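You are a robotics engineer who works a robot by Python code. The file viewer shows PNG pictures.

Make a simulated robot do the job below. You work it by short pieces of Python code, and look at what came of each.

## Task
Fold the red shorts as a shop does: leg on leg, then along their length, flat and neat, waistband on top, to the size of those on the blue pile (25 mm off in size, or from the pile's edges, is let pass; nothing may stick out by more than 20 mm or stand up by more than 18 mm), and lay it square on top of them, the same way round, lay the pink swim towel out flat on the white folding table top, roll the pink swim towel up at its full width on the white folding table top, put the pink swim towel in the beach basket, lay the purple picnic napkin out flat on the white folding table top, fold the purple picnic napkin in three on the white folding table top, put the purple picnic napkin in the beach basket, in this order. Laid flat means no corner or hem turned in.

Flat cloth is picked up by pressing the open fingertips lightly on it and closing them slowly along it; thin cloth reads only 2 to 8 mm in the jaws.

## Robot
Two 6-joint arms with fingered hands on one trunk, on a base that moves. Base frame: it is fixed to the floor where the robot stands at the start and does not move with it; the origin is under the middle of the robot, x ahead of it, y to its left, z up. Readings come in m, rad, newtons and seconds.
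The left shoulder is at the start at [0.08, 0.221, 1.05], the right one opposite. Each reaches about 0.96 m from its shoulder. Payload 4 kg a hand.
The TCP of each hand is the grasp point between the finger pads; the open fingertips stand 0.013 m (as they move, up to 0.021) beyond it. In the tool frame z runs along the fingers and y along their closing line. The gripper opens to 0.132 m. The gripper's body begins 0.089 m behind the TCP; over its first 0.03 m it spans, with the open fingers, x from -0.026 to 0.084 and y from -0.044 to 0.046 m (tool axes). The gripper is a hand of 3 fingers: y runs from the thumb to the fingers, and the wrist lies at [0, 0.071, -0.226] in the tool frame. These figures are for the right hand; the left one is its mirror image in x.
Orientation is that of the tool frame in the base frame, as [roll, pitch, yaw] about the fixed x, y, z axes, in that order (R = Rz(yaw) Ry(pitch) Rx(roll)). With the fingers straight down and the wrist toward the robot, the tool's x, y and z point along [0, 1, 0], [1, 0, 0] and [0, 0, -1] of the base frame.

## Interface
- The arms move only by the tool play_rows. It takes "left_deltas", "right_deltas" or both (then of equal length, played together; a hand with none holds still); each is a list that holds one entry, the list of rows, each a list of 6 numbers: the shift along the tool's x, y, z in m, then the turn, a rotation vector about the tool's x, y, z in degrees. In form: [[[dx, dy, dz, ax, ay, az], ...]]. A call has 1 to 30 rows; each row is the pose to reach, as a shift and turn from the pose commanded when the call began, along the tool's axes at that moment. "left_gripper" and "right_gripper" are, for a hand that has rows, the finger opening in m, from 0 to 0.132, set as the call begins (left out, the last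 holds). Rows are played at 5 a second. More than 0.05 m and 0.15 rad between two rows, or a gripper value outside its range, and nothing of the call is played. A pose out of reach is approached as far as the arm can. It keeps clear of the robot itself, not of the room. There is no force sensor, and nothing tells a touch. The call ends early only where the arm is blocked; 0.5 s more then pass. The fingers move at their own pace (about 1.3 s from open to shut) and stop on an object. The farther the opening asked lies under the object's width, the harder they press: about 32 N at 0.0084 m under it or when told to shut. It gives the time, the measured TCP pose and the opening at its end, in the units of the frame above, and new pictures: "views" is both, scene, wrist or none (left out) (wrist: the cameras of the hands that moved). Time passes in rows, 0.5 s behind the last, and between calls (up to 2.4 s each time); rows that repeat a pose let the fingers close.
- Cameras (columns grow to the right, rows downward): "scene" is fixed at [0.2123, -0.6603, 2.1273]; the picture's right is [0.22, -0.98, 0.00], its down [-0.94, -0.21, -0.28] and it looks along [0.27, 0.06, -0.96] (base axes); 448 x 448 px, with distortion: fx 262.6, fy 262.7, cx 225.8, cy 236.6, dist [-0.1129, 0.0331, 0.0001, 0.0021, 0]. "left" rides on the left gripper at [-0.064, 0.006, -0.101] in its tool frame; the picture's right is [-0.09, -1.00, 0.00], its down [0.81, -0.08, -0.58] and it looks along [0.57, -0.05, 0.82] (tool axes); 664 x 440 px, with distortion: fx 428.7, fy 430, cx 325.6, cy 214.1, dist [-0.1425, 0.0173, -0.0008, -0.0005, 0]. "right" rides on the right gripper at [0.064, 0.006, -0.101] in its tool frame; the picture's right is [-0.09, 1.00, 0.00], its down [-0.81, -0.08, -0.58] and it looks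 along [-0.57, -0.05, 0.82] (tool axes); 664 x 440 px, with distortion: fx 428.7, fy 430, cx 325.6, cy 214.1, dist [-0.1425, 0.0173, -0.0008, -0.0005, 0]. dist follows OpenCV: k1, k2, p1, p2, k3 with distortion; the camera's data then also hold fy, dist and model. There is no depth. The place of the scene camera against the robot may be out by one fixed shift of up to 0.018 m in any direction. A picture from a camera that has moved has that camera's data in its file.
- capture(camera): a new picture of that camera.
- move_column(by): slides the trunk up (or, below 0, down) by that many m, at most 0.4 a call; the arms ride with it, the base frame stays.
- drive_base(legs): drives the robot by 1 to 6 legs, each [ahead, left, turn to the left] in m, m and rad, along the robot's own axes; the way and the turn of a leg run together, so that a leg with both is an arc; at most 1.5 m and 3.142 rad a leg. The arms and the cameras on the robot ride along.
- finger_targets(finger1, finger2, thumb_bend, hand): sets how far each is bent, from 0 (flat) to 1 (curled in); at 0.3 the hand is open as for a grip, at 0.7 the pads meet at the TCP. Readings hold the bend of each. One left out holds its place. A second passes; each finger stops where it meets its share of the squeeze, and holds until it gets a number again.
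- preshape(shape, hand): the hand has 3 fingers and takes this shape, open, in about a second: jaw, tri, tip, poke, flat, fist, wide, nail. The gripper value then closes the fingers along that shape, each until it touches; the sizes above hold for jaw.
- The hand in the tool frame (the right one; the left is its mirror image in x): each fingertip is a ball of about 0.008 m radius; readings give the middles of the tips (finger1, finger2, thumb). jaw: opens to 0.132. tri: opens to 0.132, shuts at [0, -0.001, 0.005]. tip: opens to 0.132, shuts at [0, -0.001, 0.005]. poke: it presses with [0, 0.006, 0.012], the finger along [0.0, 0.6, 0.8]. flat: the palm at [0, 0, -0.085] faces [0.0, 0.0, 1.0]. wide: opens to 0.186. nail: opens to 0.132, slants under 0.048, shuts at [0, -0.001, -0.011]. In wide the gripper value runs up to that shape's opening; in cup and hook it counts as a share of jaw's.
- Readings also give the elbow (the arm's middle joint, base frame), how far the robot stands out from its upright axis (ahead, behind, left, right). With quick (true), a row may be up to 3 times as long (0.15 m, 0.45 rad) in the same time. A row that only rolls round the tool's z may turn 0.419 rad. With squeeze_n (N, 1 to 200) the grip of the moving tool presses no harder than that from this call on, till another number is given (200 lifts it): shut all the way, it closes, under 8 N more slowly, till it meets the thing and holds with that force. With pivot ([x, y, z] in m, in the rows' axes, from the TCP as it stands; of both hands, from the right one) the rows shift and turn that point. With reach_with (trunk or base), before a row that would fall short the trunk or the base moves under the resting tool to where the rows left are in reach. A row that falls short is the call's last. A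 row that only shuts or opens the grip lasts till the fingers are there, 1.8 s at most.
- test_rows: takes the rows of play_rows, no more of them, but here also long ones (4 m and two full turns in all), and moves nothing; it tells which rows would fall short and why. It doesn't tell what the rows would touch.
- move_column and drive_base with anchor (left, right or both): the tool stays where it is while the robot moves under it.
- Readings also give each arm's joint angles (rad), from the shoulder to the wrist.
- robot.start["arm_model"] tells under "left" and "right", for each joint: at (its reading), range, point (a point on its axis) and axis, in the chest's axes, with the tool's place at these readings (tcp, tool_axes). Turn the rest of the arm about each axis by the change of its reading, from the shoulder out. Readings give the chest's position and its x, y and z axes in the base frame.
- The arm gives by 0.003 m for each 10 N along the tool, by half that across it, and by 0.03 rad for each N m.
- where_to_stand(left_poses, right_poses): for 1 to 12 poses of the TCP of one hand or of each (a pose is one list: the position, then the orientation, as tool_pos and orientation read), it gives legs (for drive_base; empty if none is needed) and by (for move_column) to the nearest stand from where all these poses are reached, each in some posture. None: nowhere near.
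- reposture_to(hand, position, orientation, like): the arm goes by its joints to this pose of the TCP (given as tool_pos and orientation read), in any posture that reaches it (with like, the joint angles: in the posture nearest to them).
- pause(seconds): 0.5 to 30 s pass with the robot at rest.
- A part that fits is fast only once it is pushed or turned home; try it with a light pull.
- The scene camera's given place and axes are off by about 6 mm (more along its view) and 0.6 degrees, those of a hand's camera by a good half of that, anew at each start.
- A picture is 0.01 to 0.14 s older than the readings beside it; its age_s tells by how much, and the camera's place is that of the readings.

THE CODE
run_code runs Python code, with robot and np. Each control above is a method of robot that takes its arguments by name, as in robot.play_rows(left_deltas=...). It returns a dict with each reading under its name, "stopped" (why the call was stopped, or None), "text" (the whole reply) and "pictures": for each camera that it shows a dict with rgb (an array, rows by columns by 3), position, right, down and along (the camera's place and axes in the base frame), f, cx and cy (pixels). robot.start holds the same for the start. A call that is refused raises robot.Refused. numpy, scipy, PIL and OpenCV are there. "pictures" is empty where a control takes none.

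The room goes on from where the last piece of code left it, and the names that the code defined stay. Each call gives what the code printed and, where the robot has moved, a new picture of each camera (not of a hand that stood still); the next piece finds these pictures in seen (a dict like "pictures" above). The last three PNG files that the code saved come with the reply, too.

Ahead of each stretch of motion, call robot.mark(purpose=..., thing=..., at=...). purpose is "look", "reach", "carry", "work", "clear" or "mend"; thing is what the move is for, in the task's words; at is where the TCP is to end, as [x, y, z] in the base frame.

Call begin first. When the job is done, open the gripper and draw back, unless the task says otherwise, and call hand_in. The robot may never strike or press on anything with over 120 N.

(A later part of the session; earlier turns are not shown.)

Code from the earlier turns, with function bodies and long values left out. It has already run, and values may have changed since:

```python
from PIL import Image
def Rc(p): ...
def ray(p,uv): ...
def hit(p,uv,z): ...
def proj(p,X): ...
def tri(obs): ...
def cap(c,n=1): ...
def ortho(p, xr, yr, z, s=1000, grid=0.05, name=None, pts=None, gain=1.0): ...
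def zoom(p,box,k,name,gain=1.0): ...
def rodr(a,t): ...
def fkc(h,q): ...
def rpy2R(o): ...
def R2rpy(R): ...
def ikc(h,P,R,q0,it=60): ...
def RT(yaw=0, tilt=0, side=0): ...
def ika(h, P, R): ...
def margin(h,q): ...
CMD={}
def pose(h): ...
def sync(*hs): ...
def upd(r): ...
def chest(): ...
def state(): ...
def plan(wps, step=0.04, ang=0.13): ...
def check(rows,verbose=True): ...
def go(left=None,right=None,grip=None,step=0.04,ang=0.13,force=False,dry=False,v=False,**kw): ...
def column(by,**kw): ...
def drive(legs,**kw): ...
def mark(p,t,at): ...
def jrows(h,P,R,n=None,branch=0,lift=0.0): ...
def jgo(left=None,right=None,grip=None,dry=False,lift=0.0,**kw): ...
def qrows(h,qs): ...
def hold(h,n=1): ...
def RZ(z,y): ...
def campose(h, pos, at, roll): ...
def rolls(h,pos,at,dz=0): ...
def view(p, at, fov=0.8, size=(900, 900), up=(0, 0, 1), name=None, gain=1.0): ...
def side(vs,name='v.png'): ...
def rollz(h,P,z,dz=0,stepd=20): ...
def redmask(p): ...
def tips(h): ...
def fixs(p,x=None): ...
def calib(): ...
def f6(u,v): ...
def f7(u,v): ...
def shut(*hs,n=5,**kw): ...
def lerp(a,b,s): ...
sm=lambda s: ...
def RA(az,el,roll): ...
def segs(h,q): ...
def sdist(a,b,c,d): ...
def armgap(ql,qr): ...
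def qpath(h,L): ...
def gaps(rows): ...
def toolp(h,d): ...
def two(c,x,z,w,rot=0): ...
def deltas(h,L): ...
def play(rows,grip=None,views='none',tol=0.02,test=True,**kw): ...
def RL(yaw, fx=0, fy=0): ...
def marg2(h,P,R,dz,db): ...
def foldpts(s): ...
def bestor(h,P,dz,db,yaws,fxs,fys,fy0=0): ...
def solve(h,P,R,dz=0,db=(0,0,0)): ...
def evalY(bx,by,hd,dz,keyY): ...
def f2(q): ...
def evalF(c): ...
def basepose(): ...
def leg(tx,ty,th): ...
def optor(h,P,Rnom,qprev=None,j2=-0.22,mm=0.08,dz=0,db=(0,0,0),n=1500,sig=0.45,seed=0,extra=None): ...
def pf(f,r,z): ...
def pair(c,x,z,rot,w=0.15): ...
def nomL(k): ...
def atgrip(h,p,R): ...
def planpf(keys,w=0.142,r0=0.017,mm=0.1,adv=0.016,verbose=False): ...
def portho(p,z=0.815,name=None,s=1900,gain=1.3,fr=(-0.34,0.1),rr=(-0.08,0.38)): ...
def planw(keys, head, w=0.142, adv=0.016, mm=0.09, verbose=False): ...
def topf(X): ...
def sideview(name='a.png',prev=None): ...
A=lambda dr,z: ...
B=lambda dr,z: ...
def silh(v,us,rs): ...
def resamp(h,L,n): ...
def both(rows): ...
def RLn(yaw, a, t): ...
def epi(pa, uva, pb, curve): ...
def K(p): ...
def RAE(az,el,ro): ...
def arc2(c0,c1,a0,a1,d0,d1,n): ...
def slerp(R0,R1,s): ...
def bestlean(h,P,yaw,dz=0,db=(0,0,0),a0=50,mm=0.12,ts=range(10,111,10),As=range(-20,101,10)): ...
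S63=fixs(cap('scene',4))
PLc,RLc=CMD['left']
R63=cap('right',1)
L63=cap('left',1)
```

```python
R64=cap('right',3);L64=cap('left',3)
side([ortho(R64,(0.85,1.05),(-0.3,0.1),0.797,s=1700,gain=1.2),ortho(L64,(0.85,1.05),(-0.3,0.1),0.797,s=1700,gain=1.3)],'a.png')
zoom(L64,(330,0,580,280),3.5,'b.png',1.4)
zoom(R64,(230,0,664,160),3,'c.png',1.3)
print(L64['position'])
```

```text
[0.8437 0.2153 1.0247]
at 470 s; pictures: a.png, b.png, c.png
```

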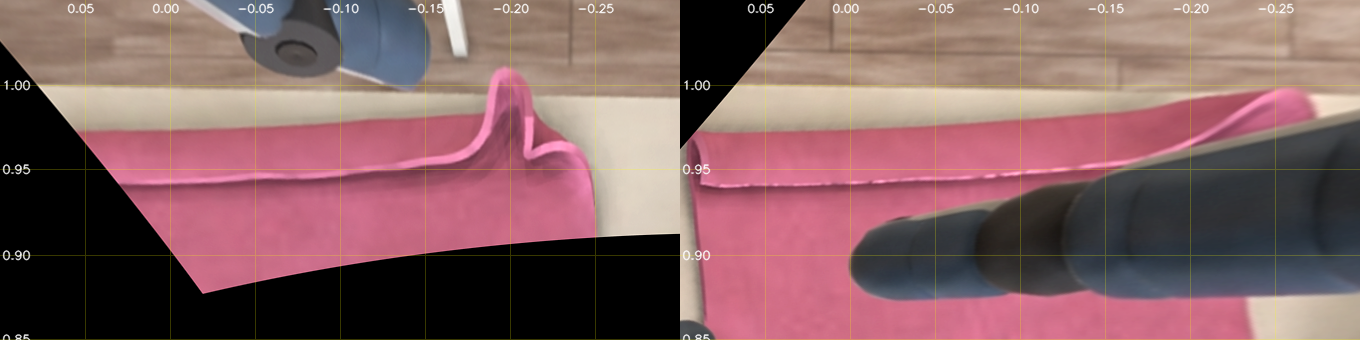

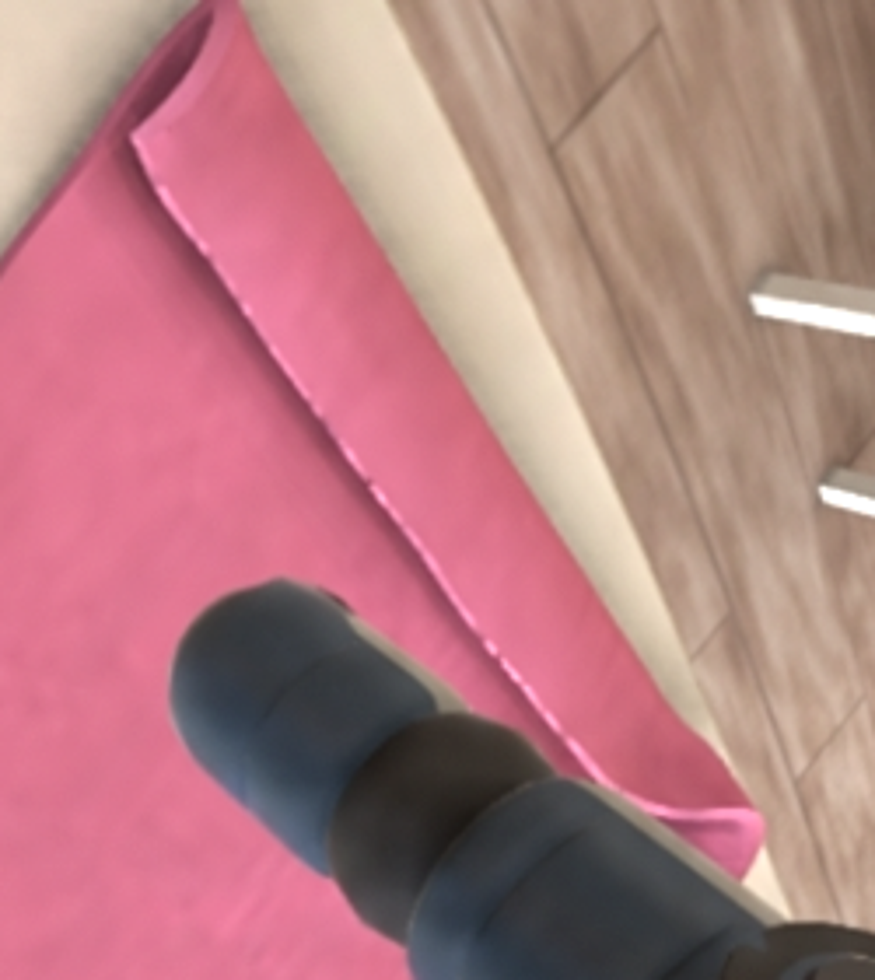

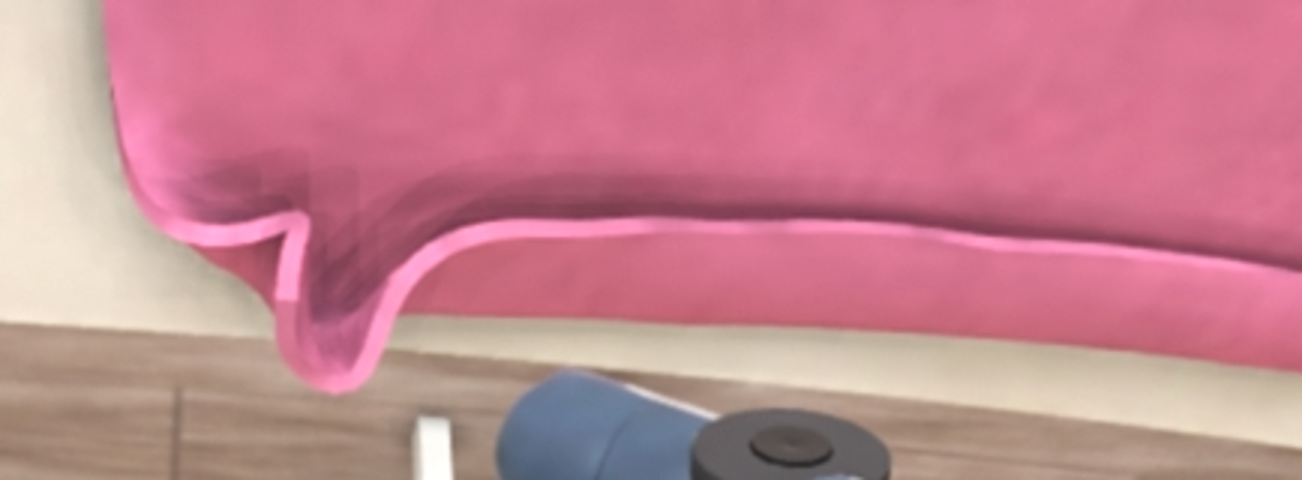

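```python
def bytip(X,R,t): return np.array(X,float)-R@np.array(t)
Rz_=RLn(100,42,40);th=[0,-0.049,0.005]
for dz in (0,-0.08,-0.12):
    print(dz,[round(solve('right',bytip(X,Rz_,th),Rz_,dz)[1],2) for X in ([0.93,-0.205,0.797],[0.995,-0.25,0.797],[0.983,-0.15,0.797],[0.983,-0.08,0.797],[0.983,-0.02,0.797],[0.983,0.04,0.797])])
Rz2=RLn(100,35,52)
for dz in (0,-0.08,-0.12):
    print(dz,[round(solve('right',bytip(X,Rz2,th),Rz2,dz)[1],2) for X in ([0.93,-0.205,0.797],[0.995,-0.25,0.797],[0.983,-0.15,0.797],[0.983,-0.08,0.797],[0.983,-0.02,0.797],[0.983,0.04,0.797])])
for R in (Rz_,Rz2):
    P=bytip([0.93,-0.205,0.797],R,th);print(P.round(3),[(P+R@np.array(t)).round(3) for t in ([0.012,0.048,0.006],[0.09,0.006,-0.1],[0.084,-0.044,-0.089])])
```

```text
0 [np.float64(0.84), -9, np.float64(0.28), -9, -9, -9]
-0.08 [np.float64(0.64), np.float64(0.68), np.float64(0.7), np.float64(0.51), -9, -9]
-0.12 [np.float64(0.56), np.float64(0.76), np.float64(0.72), np.float64(0.63), np.float64(0.26), -9]
0 [np.float64(1.03), np.float64(0.71), np.float64(0.74), np.float64(0.57), -9, -9]
-0.08 [np.float64(0.83), np.float64(0.96), np.float64(0.94), np.float64(0.87), np.float64(0.7), np.float64(0.32)]
-0.12 [np.float64(0.74), np.float64(0.9), np.float64(0.85), np.float64(0.85), np.float64(0.8), np.float64(0.55)]
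[ 0.915 -0.163  0.818] [array([ 0.895, -0.118,  0.823]), array([ 0.79 , -0.204,  0.847]), array([ 0.813, -0.244,  0.825])]
[ 0.912 -0.164  0.816] [array([ 0.893, -0.118,  0.82 ]), array([ 0.782, -0.201,  0.816]), array([ 0.809, -0.241,  0.797])]
at 470 s; pictures: none, as the robot has not moved
```

```python
Rz_=RLn(100,44,42)
mark('mend','pink swim towel',bytip([0.99,-0.247,0.797],Rz_,th))
column(-0.11,anchor='both')
T_=lambda X:bytip(X,Rz_,th)
go(right=[(T_([0.91,-0.203,0.83]),Rz_),T_([0.925,-0.203,0.798])],step=[0.03,0.012],grip={'right':0.08},v=True)
print(tips('right').round(3));R65=cap('right',1)
go(right=[T_([0.955,-0.212,0.798]),T_([0.992,-0.245,0.797])],step=0.008)
print(tips('right').round(3))
R66=cap('right',1);L66=cap('left',1);side([R65['rgb'],R66['rgb']],'a.png');zoom(L66,(330,0,664,340),2.5,'b.png',1.4)
```

```text
chk right n 7 margin 0.26 elbowz 0.90 jump 0.12 qend [-0.08  0.75  0.    1.26 -0.26 -1.43 -1.49]  []
[[ 0.889 -0.116  0.829]
 [ 0.908 -0.116  0.842]
 [ 0.924 -0.203  0.8  ]]
[[ 0.956 -0.158  0.826]
 [ 0.975 -0.158  0.839]
 [ 0.991 -0.245  0.798]]
at 477 s; pictures: scene, right, a.png, b.png
```

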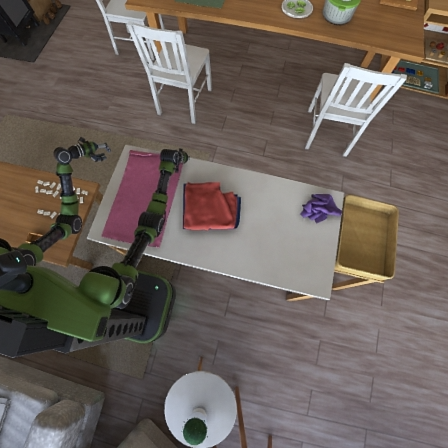

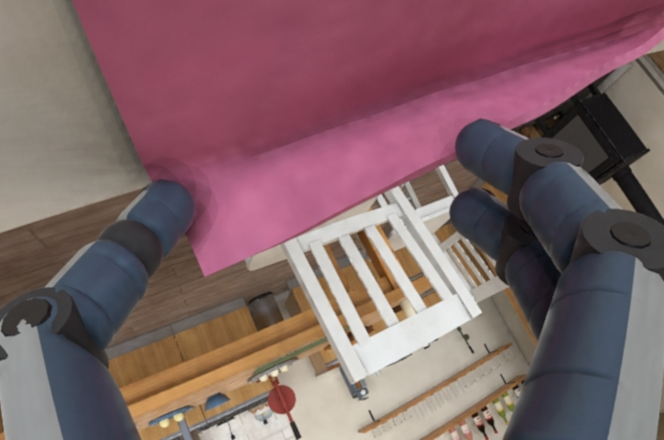

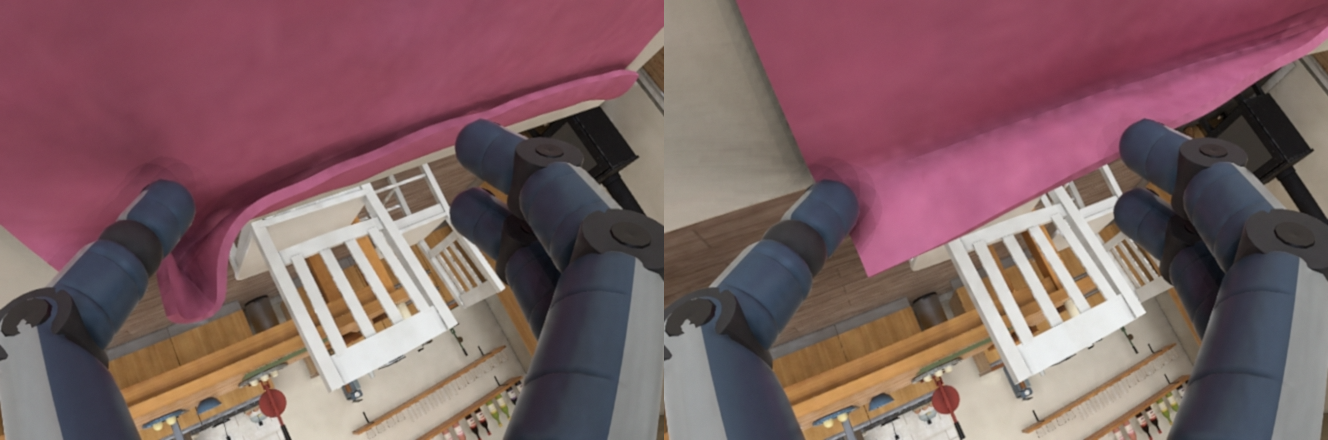

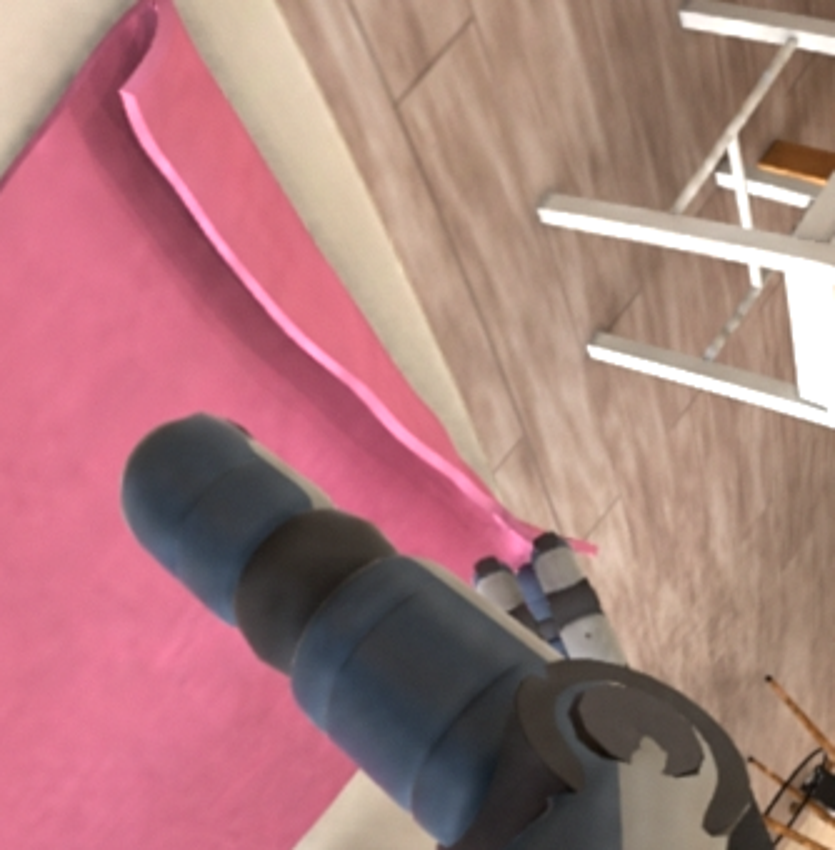

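```python
S66=fixs(cap('scene',4));L66=cap('left',3);R66=cap('right',3)
side([ortho(S66,(0.35,1.08),(-0.35,0.2),0.785,s=1100),ortho(L66,(0.35,1.08),(-0.35,0.2),0.785,s=1100,gain=1.3)],'a.png')
ortho(R66,(0.85,1.1),(-0.3,0.12),0.785,s=2000,gain=1.3,name='b.png')
```

```text
at 477 s; pictures: a.png, b.png
```

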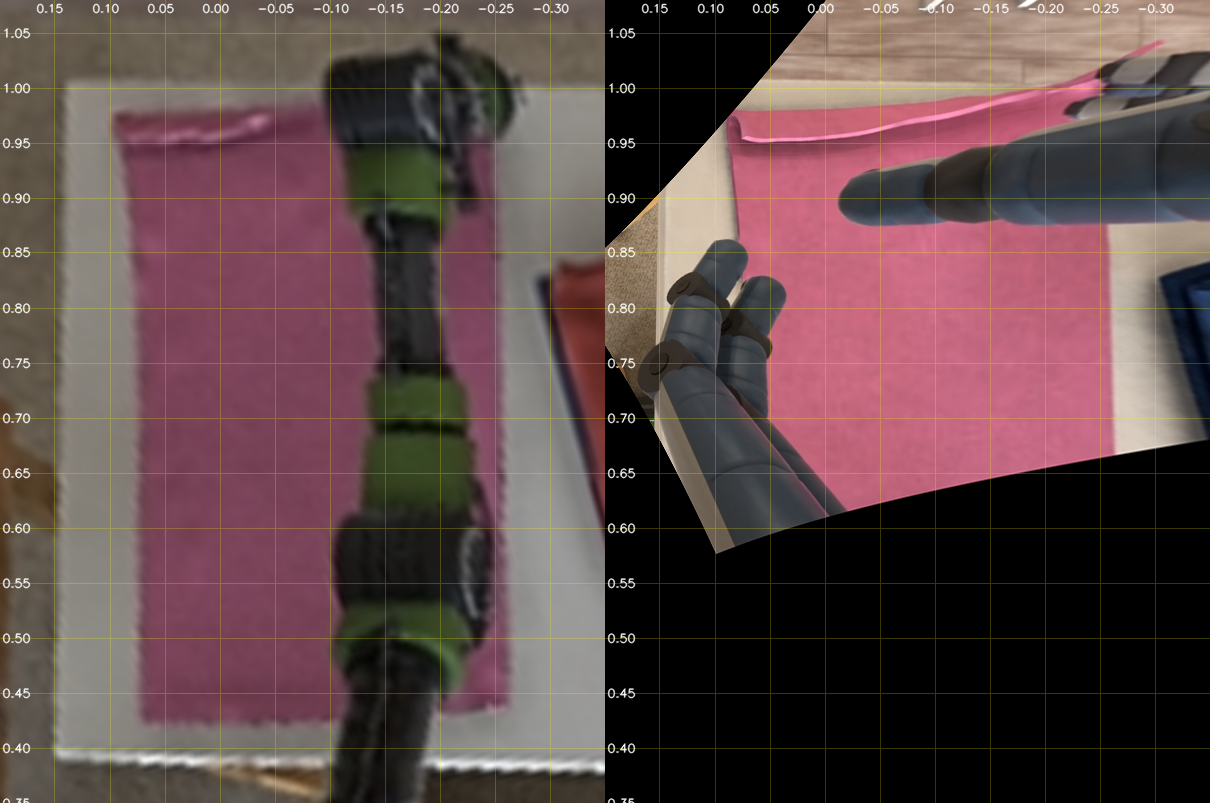

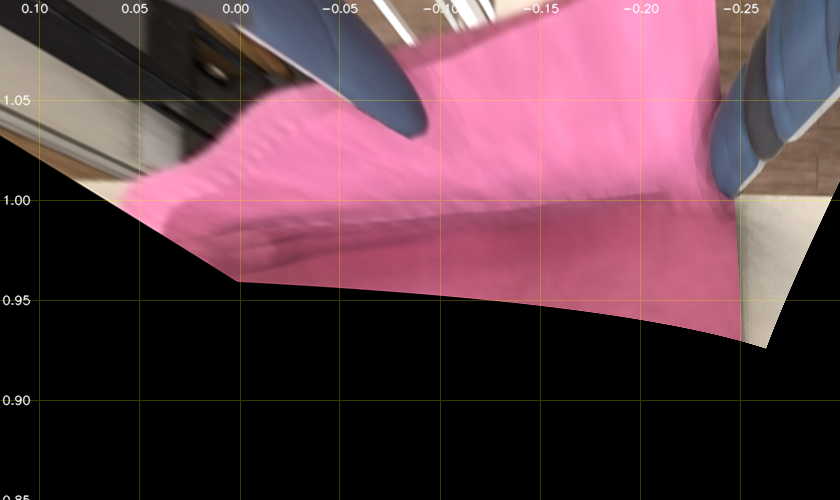

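```python
Ra=RLn(165,-70,25)
print(Ra[:,1].round(2))
Pa=np.array([0.74,0.045,0.80])
for Ra in (RLn(165,-80,25),RLn(160,-70,20),RLn(150,-110,25)):
    print(solve('left',Pa,Ra),[(Pa+Ra@np.array(t)).round(3) for t in ([0.012,0.038,0.007],[-0.012,0.038,0.007],[0,-0.039,0.005])])
zip_=[T_([1.002,-0.225,0.798]),T_([1.0,-0.16,0.798]),T_([0.994,-0.09,0.798]),T_([0.988,-0.045,0.798])]
print([round(solve('right',p,Rz_)[1],2) for p in zip_])
qL=solve('left',Pa,RLn(165,-80,25))[0];print([round(armgap(qL,solve('right',p,Rz_)[0]),3) for p in zip_ if solve('right',p,Rz_)[0] is not None])
```

```text
[-0.95  0.21 -0.24]
(array([-0.0731,  0.4045,  0.    ,  1.7841,  0.4374, -1.3242, -3.0919]), np.float64(-0.0899312280197897)) [array([0.701, 0.04 , 0.791]), array([0.707, 0.061, 0.782]), array([0.778, 0.034, 0.802])]
(array([-0.1063,  0.3964,  0.    ,  1.8126,  0.3904, -1.3225,  3.0828]), np.float64(-0.08080278899018367)) [array([0.701, 0.044, 0.788]), array([0.71 , 0.065, 0.782]), array([0.777, 0.031, 0.804])]
(array([-0.039 ,  0.5432,  0.    ,  1.5772,  0.6441, -1.5005,  2.9806]), np.float64(0.021373480649691246)) [array([0.7  , 0.051, 0.796]), array([0.711, 0.07 , 0.786]), array([0.773, 0.024, 0.798])]
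[np.float64(0.68), np.float64(0.64), np.float64(0.55), np.float64(0.44)]
[np.float64(0.229), np.float64(0.178), np.float64(0.125), np.float64(0.092)]
at 477 s; pictures: none, as the robot has not moved
```

```python
def tiptool(w):
    y=w/2+0.0085;zf=np.interp(w,[0,0.04,0.08,0.132],[0.0055,0.007,0.0075,0.005]);zt=np.interp(w,[0,0.04,0.08,0.132],[0.0042,0.005,0.0055,0.004])
    return np.array([[0.012,y-0.0007,zf],[-0.012,y-0.0007,zf],[0,-y,zt]])
def pressz(R,w,zs): return zs+0.008-(tiptool(w)@R.T)[:,2].min()
Ra=RLn(135,-45,10);Pa=np.array([0.76,0.02,pressz(Ra,0.05,0.784)-0.002]);print(Pa,solve('left',Pa,Ra))
mark('mend','pink swim towel',Pa)
go(left=[(Pa+[0.005,0.01,0.03],Ra),Pa],step=[0.035,0.01],grip={'left':0.05},v=True)
state();print(tips('left').round(3))
rows=plan({'right':zip_},0.015,0.1);assert check(rows);print(gaps(rows).min())
mark('mend','pink swim towel',zip_[-1])
play(rows);print(tips('right').round(3))
S67=fixs(cap('scene',2));R67=cap('right',1)
side([ortho(S67,(0.35,1.08),(-0.35,0.2),0.785,s=1100),R67['rgb']],'a.png')
```

```text
[0.76   0.02   0.8027] (array([-0.1803,  0.5115,  0.    ,  1.6753,  0.4589, -1.4227,  2.6493]), np.float64(0.35270009715501516))
chk left n 9 margin 0.34 elbowz 0.85 jump 0.07 qend [-0.18  0.51  0.    1.68  0.46 -1.42  2.65]  []
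left [0.7578 0.0205 0.803 ] err [-0.0022  0.0005  0.0003] rot err 0.1 w 0.0498 q [-0.18  0.5   0.    1.69  0.46 -1.42  2.65]
right [ 0.9764 -0.2037  0.8184] err [ 0.0004  0.0003 -0.0007] rot err 0.5 w 0.0794 q [-0.01  0.96  0.    0.83 -0.24 -1.21 -1.49]
base [0.0913, -0.0319, 0.003] chest [0.0971, -0.0341, 1.161] t 479.2
[[ 0.745  0.051  0.793]
 [ 0.726  0.035  0.792]
 [ 0.782 -0.003  0.805]]
chk right n 16 margin 0.43 elbowz 0.98 jump 0.06 qend [-0.3   1.15  0.    0.46 -0.42 -1.13 -1.14]  []
0.04344130464788575
[[ 0.953  0.042  0.829]
 [ 0.972  0.043  0.842]
 [ 0.988 -0.044  0.801]]
Traceback (most recent call last):
  File "code191", line 14, in <module>
    side([ortho(S67,(0.35,1.08),(-0.35,0.2),0.785,s=1100),R67['rgb']],'a.png')
    ~~~~^^^^^^^^^^^^^^^^^^^^^^^^^^^^^^^^^^^^^^^^^^^^^^^^^^^^^^^^^^^^^^^^^^^^^^
  File "code24", line 13, in side
    def side(vs,name='v.png'): Image.fromarray(np.hstack([v['rgb'] if isinstance(v,dict) else v for v in vs])).save(name)
                                               ~~~~~~~~~^^^^^^^^^^^^^^^^^^^^^^^^^^^^^^^^^^^^^^^^^^^^^^^^^^^^^
ValueError: all the input array dimensions except for the concatenation axis must match exactly, but along dimension 0, the array at index 0 has size 803 and the array at index 1 has size 440
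at 484 s; pictures: scene, right, left
```

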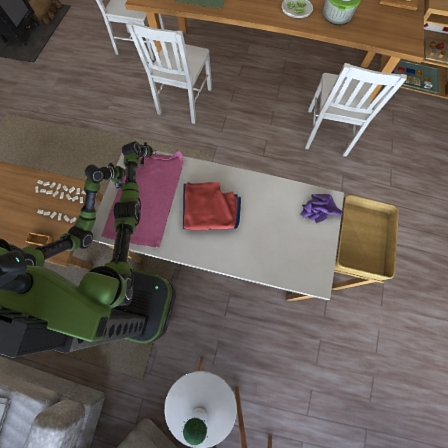

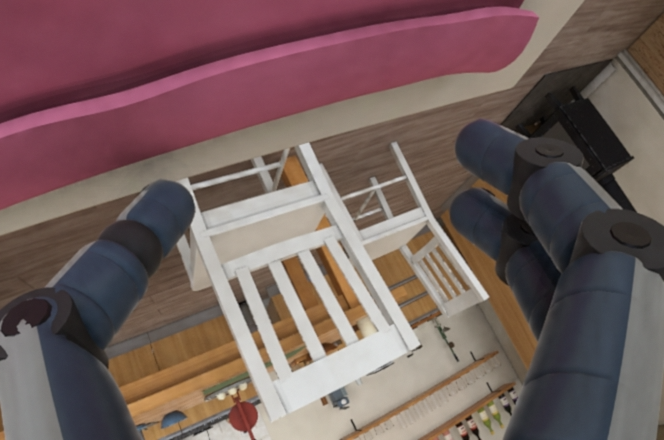

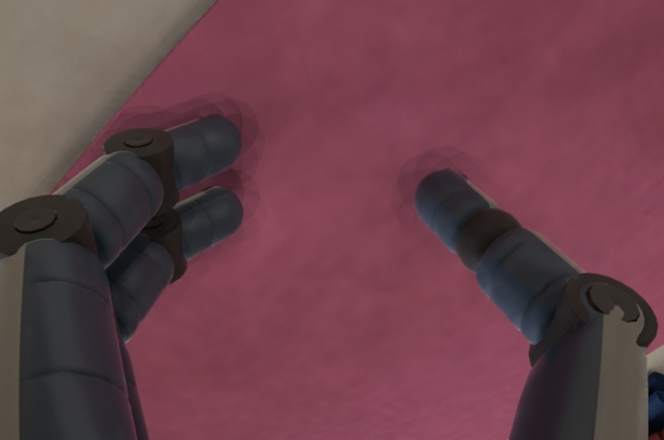

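```python
def side(vs,name='v.png'):
    ims=[v['rgb'] if isinstance(v,dict) else v for v in vs];H=max(i.shape[0] for i in ims)
    Image.fromarray(np.hstack([np.pad(i,((0,H-i.shape[0]),(0,0),(0,0))) for i in ims])).save(name)
S67=fixs(cap('scene',6));R67=cap('right',2)
side([ortho(S67,(0.35,1.08),(-0.35,0.2),0.785,s=1100),ortho(S67,(0.85,1.05),(-0.3,0.1),0.795,s=1900)],'a.png')
ortho(R67,(0.85,1.05),(-0.15,0.15),0.795,s=2300,gain=1.3,name='b.png');print(R67['position'])
```

```text
[ 0.8706 -0.047   0.8634]
at 484 s; pictures: a.png, b.png
```

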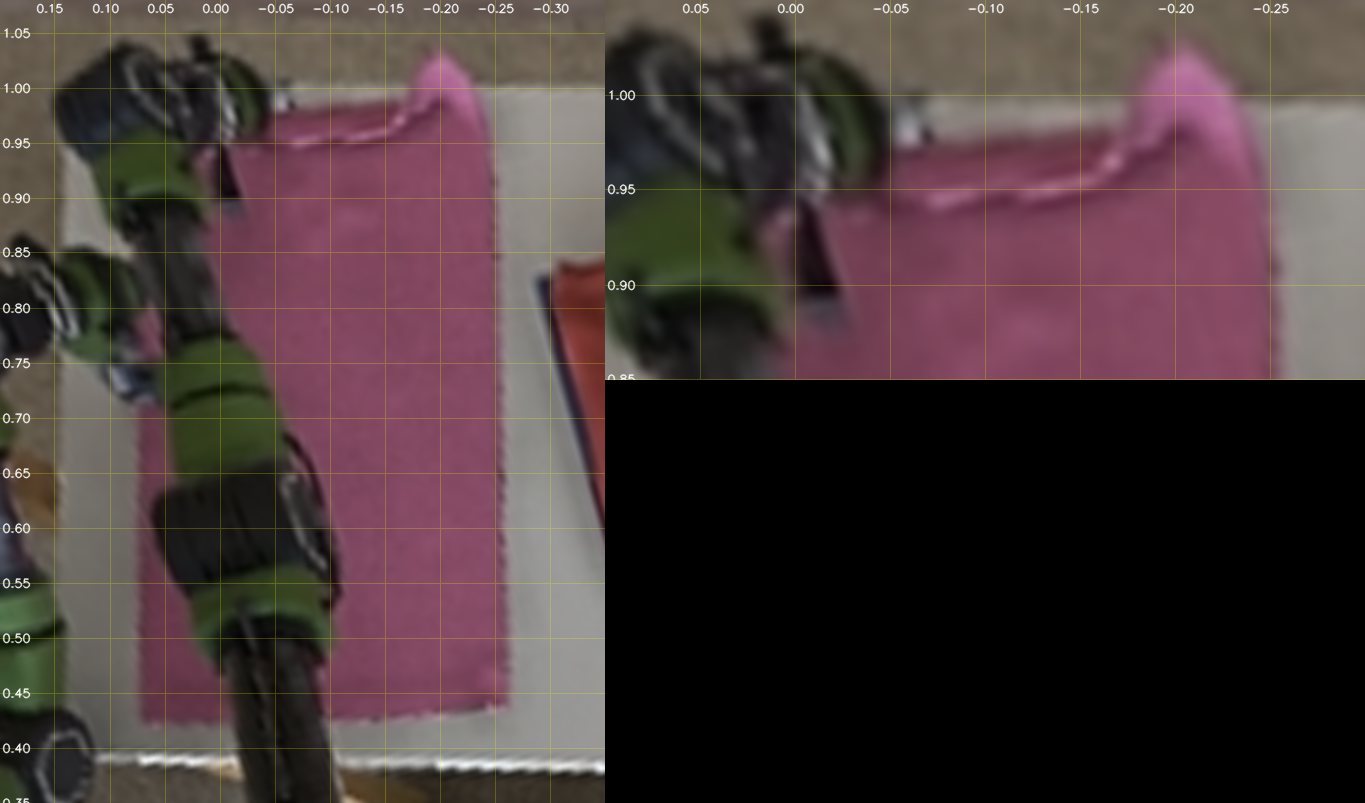

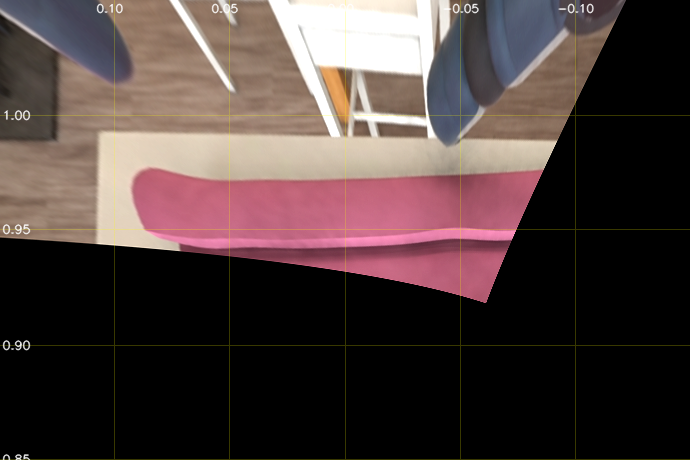

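```python
mark('mend','pink swim towel',T_([0.935,-0.18,0.80]))
go(right=[T_([0.99,-0.05,0.825]),T_([0.955,-0.11,0.835]),T_([0.925,-0.175,0.815]),T_([0.93,-0.18,0.797])],step=[0.015,0.03,0.03,0.01])
print(tips('right').round(3));R68=cap('right',2)
v=view(R68,[0.97,-0.13,0.80],fov=0.12,size=(1400,560),gain=1.3,name='a.png')
```

```text
[[ 0.894 -0.094  0.826]
 [ 0.913 -0.093  0.84 ]
 [ 0.93  -0.18   0.798]]
at 487 s; pictures: scene, right, a.png
```

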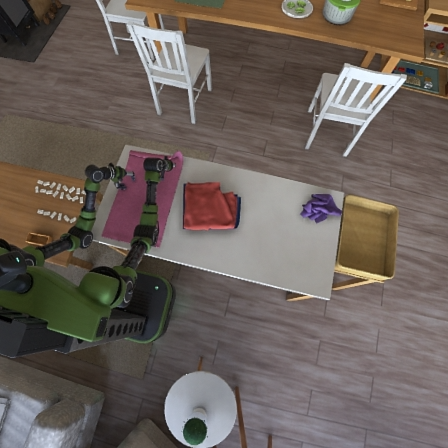

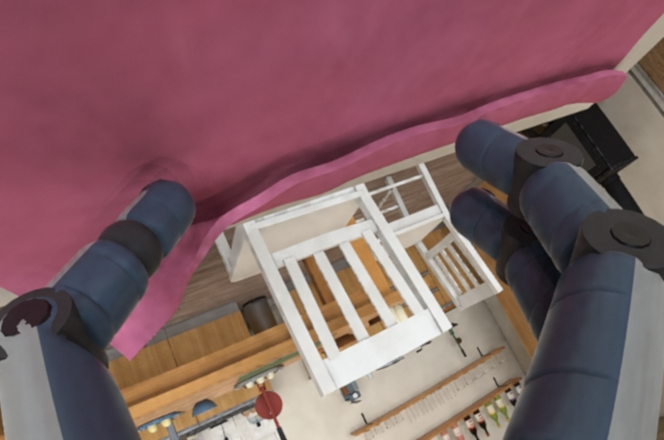

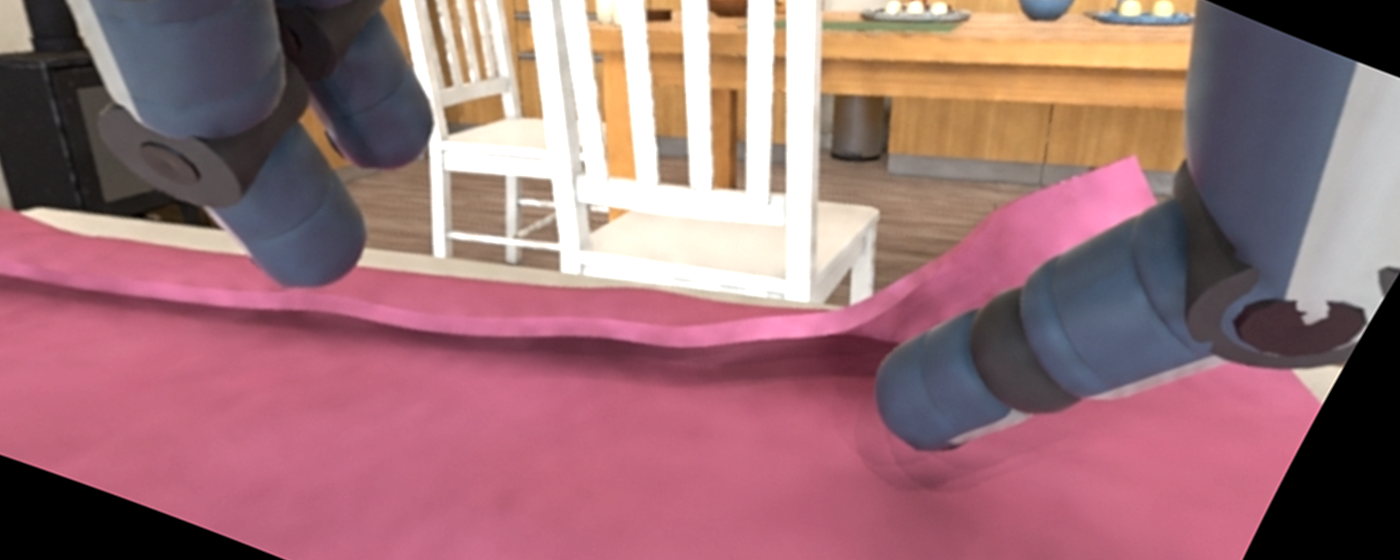

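```python
go(right=[T_([0.962,-0.182,0.7955]),T_([0.962,-0.15,0.7955]),T_([0.96,-0.095,0.797])],step=0.01)
print(tips('right').round(3));R69=cap('right',2)
v=view(R69,[0.97,-0.09,0.80],fov=0.11,size=(1400,660),gain=1.3,name='a.png')
```

```text
[[ 0.925 -0.009  0.828]
 [ 0.944 -0.008  0.841]
 [ 0.96  -0.095  0.8  ]]
at 490 s; pictures: scene, right, a.png
```

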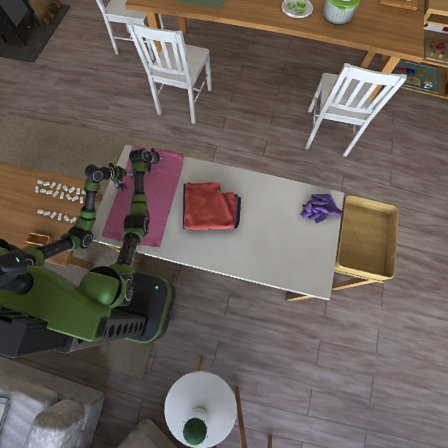

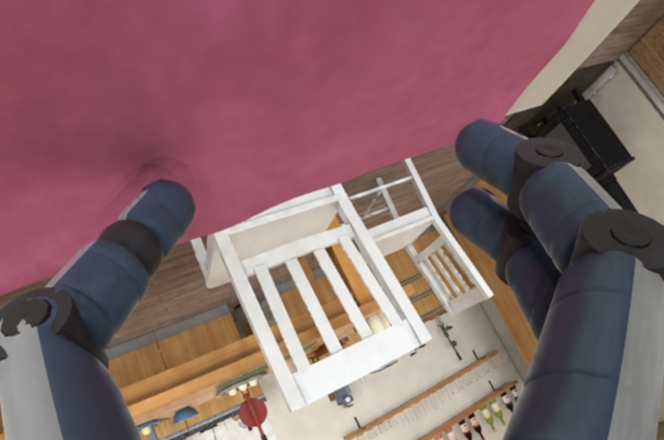

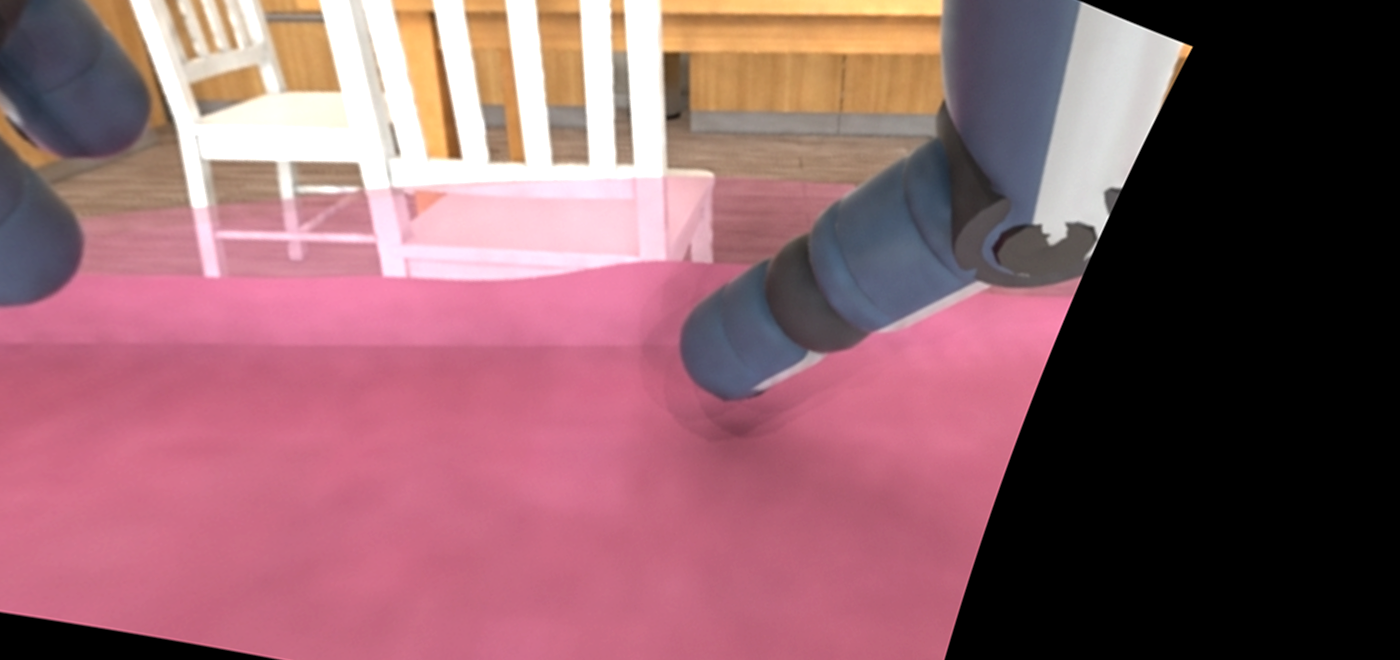

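```python
mark('clear','pink swim towel',[0.74,-0.24,0.99])
rows=plan({'right':[CMD['right'][0]+[-0.02,-0.01,0.04],(np.array([0.76,-0.24,0.99]),RLn(70,30,52))],'left':[CMD['left'][0]+[0,0,0.03],(np.array([0.64,0.14,0.98]),RLn(135,-45,20))]},0.035,0.12);assert check(rows)
play(rows)
S70=fixs(cap('scene',6));R70=cap('right',2);L70=cap('left',2)
side([ortho(S70,(0.35,1.08),(-0.35,0.2),0.785,s=1100),ortho(L70,(0.35,1.08),(-0.35,0.2),0.785,s=1100,gain=1.3)],'a.png')
```

```text
chk right n 10 margin -0.17 elbowz 0.88 jump 0.17 qend [ 0.05  0.65  0.    2.05 -0.23 -2.18 -1.25] BAD [(7, [-0.04, 0.66, 0.0, 1.88, -0.26, -2.01, -1.28]), (8, [-0.0, 0.65, 0.0, 1.97, -0.25, -2.09, -1.26]), (9, [0.05, 0.65, 0.0, 2.05, -0.23, -2.18, -1.25])]
chk left n 10 margin 0.12 elbowz 0.84 jump 0.09 qend [ 0.14  0.55  0.    2.28  0.82 -1.89  2.87]  []
Traceback (most recent call last):
  File "code195", line 3, in <module>
    rows=plan({'right':[CMD['right'][0]+[-0.02,-0.01,0.04],(np.array([0.76,-0.24,0.99]),RLn(70,30,52))],'left':[CMD['left'][0]+[0,0,0.03],(np.array([0.64,0.14,0.98]),RLn(135,-45,20))]},0.035,0.12);assert check(rows)
                                                                                                                                                                                                            ~~~~~^^^^^^
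AssertionError
at 490 s; pictures: none, as the robot has not moved
```

```python
mark('clear','pink swim towel',CMD['right'][0]+[-0.14,0,0.2])
column(0.2)
drive([[-0.15,-0.02,0.0]]);state()
S70=fixs(cap('scene',6));R70=cap('right',2);L70=cap('left',2)
side([ortho(S70,(0.35,1.08),(-0.35,0.2),0.785,s=1100),ortho(R70,(0.35,1.08),(-0.35,0.2),0.785,s=1100,gain=1.3)],'a.png')
```

```text
left [ 0.6071 -0.0021  1.0032] err [0. 0. 0.] rot err 0.0 w 0.0499 q [-0.15  0.5   0.    1.69  0.49 -1.44  2.63]
right [ 0.7924 -0.0756  1.0199] err [0. 0. 0.] rot err 0.0 w 0.0792 q [-0.26  0.94  0.    0.9  -0.38 -1.32 -1.26]
base [-0.0597, -0.0544, -0.003] chest [-0.0571, -0.0727, 1.3534] t 495.6
at 496 s; pictures: scene, right, left, a.png
```

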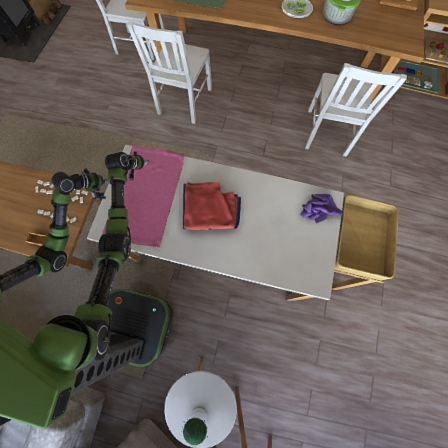

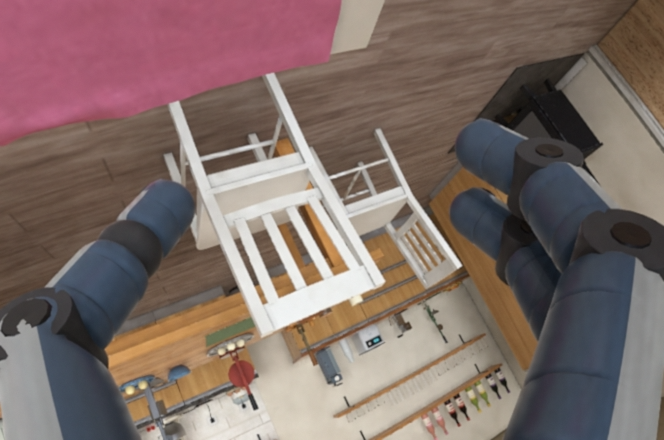

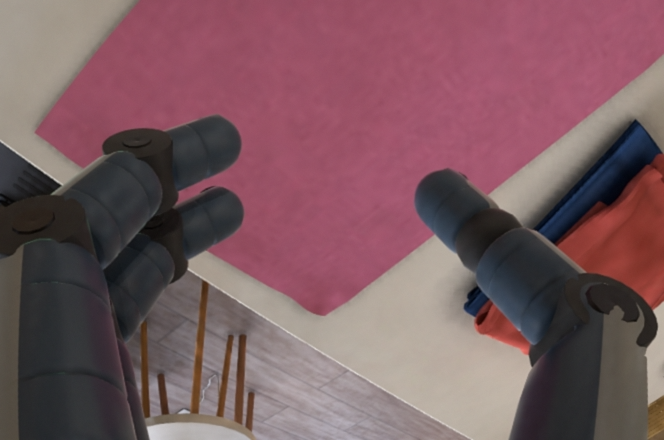

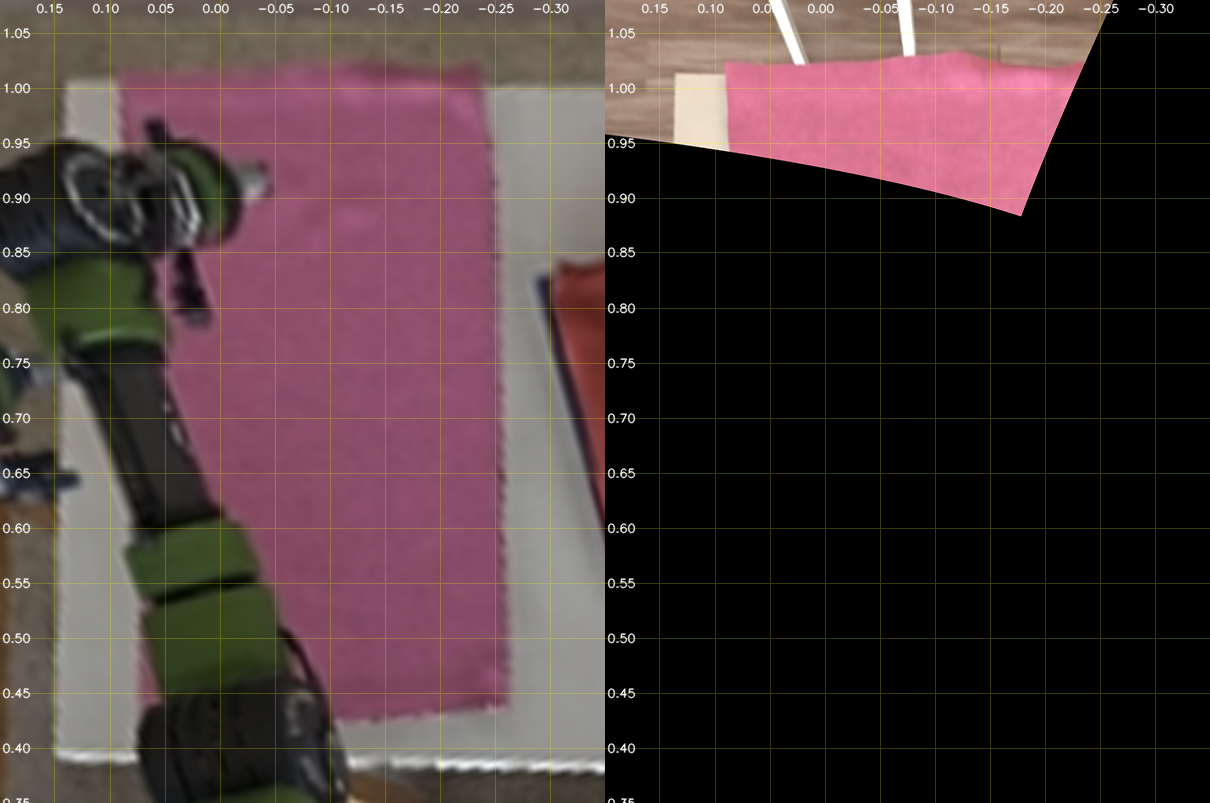

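```python
RLr=RT(150);RRr=RT(166)
PLr=np.array([0.465,-0.005,0.83]);PRr=np.array([0.478,-0.185,0.83])
for h,P,R in (('left',PLr,RLr),('right',PRr,RRr)):
    print(h,[ (x,solve(h,np.array([x,P[1],0.8]),R)[0].round(2) if solve(h,np.array([x,P[1],0.8]),R)[0] is not None else None) for x in (0.39,0.5,0.6,0.7)])
rows=plan({'left':[(PLr+[0.02,0.01,0.06],RLr),(PLr,RLr)],'right':[(PRr+[0.03,0,0.06],RRr),(PRr,RRr)]},[0.04,0.025],0.13);ok=check(rows);print(gaps(rows).round(2))
ortho(L70,(0.35,0.7),(-0.35,0.2),0.783,s=1800,gain=1.3,name='a.png')
```

```text
left [(0.39, array([-0.38, -0.12,  0.  ,  1.96,  0.12, -1.13,  2.99])), (0.5, array([-0.29,  0.15,  0.  ,  1.65,  0.18, -1.11,  2.89])), (0.6, array([-0.23,  0.42,  0.  ,  1.26,  0.23, -1.01,  2.8 ])), (0.7, array([-0.2 ,  0.82,  0.  ,  0.57,  0.33, -0.74,  2.65]))]
right [(0.39, array([-0.38, -0.14,  0.  ,  1.98, -0.42, -1.27, -2.51])), (0.5, array([-0.28,  0.13,  0.  ,  1.68, -0.37, -1.21, -2.59])), (0.6, array([-0.23,  0.4 ,  0.  ,  1.31, -0.35, -1.09, -2.61])), (0.7, array([-0.19,  0.77,  0.  ,  0.68, -0.39, -0.84, -2.53]))]
chk left n 14 margin 0.07 elbowz 0.98 jump 0.06 qend [-0.31  0.08  0.    1.83  0.16 -1.21  2.93]  []
chk right n 14 margin 0.32 elbowz 0.98 jump 0.15 qend [-0.3   0.09  0.    1.82 -0.37 -1.3  -2.61]  []
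[0.07 0.07 0.07 0.07 0.08 0.08 0.08 0.08 0.08 0.08 0.08 0.07 0.07 0.07]
at 496 s; pictures: a.png
```

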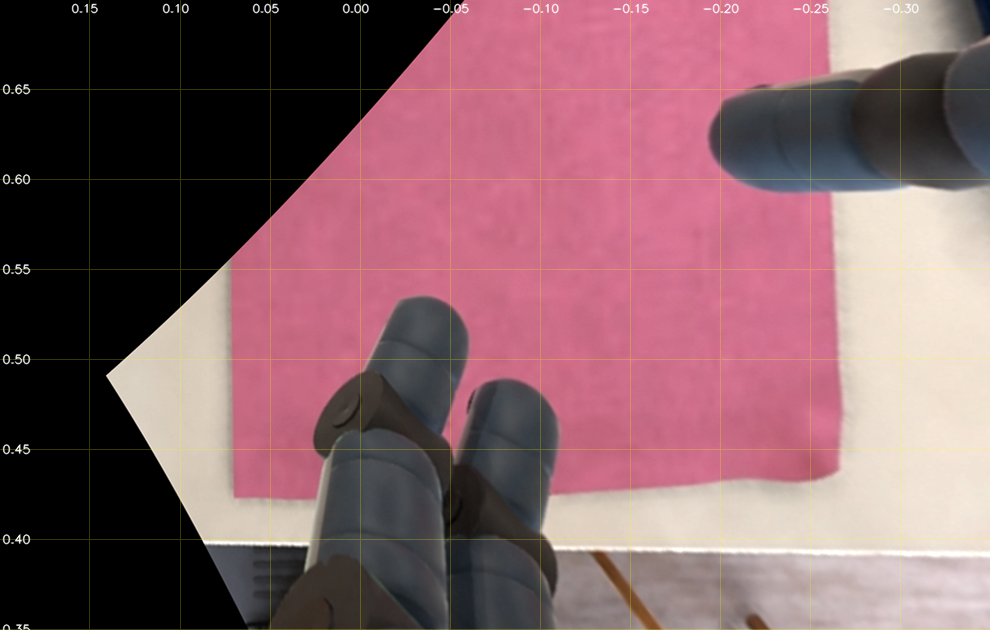

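```python
RLr=RT(146)
mark('reach','pink swim towel',PRr)
rows=plan({'left':[(PLr+[0.02,0.01,0.05],RLr),(PLr-[0,0,0.018],RLr)],'right':[(PRr+[0.03,0,0.05],RRr),(PRr-[0,0,0.018],RRr)]},[0.04,0.022],0.13);assert check(rows)
play(rows,grip={'left':0.034,'right':0.034});state()
eL=pose('left')[0]-CMD['left'][0];eR=pose('right')[0]-CMD['right'][0]
zl=pressz(RLr,0.034,0.784)-eL[2]-0.0012;zr=pressz(RRr,0.034,0.784)-eR[2]-0.0012;print(zl,zr)
mark('work','pink swim towel',[PRr[0]-0.031,PRr[1],zr])
go(left=[[PLr[0],PLr[1],zl],[PLr[0]-0.023,PLr[1],zl]],right=[[PRr[0],PRr[1],zr],[PRr[0]-0.031,PRr[1],zr]],step=0.007)
state();print(tips('left').round(3),tips('right').round(3))
S71=fixs(cap('scene',4));ortho(S71,(0.35,1.08),(-0.35,0.2),0.785,s=1100,name='a.png')
```

```text
chk left n 15 margin 0.16 elbowz 0.98 jump 0.05 qend [-0.3   0.07  0.    1.78  0.22 -1.18  2.84]  []
chk right n 15 margin 0.33 elbowz 0.97 jump 0.15 qend [-0.3   0.08  0.    1.78 -0.37 -1.26 -2.6 ]  []
left [ 0.4665 -0.005   0.811 ] err [ 0.0015  0.     -0.001 ] rot err 0.4 w 0.0349 q [-0.29  0.07  0.    1.77  0.23 -1.16  2.82]
right [ 0.4804 -0.1841  0.8122] err [0.0024 0.0009 0.0002] rot err 0.3 w 0.0338 q [-0.3   0.08  0.    1.76 -0.38 -1.24 -2.58]
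base [-0.0597, -0.0544, -0.003] chest [-0.0589, -0.0745, 1.3557] t 500.1
0.7985749999999999 0.797375
left [ 0.4434 -0.0047  0.7978] err [ 0.0014  0.0003 -0.0008] rot err 0.4 w 0.0339 q [-0.31  0.01  0.    1.8   0.22 -1.13  2.84]
right [ 0.45   -0.1851  0.7985] err [ 0.003  -0.0001  0.0011] rot err 0.4 w 0.0347 q [-0.33 -0.    0.    1.82 -0.39 -1.22 -2.55]
base [-0.0597, -0.0544, -0.003] chest [-0.0591, -0.0745, 1.3557] t 502.2
[[ 0.43   0.019  0.792]
 [ 0.417 -0.001  0.793]
 [ 0.464 -0.018  0.795]] [[ 0.422 -0.19   0.793]
 [ 0.428 -0.168  0.794]
 [ 0.476 -0.191  0.795]]
at 503 s; pictures: scene, right, left, a.png
```

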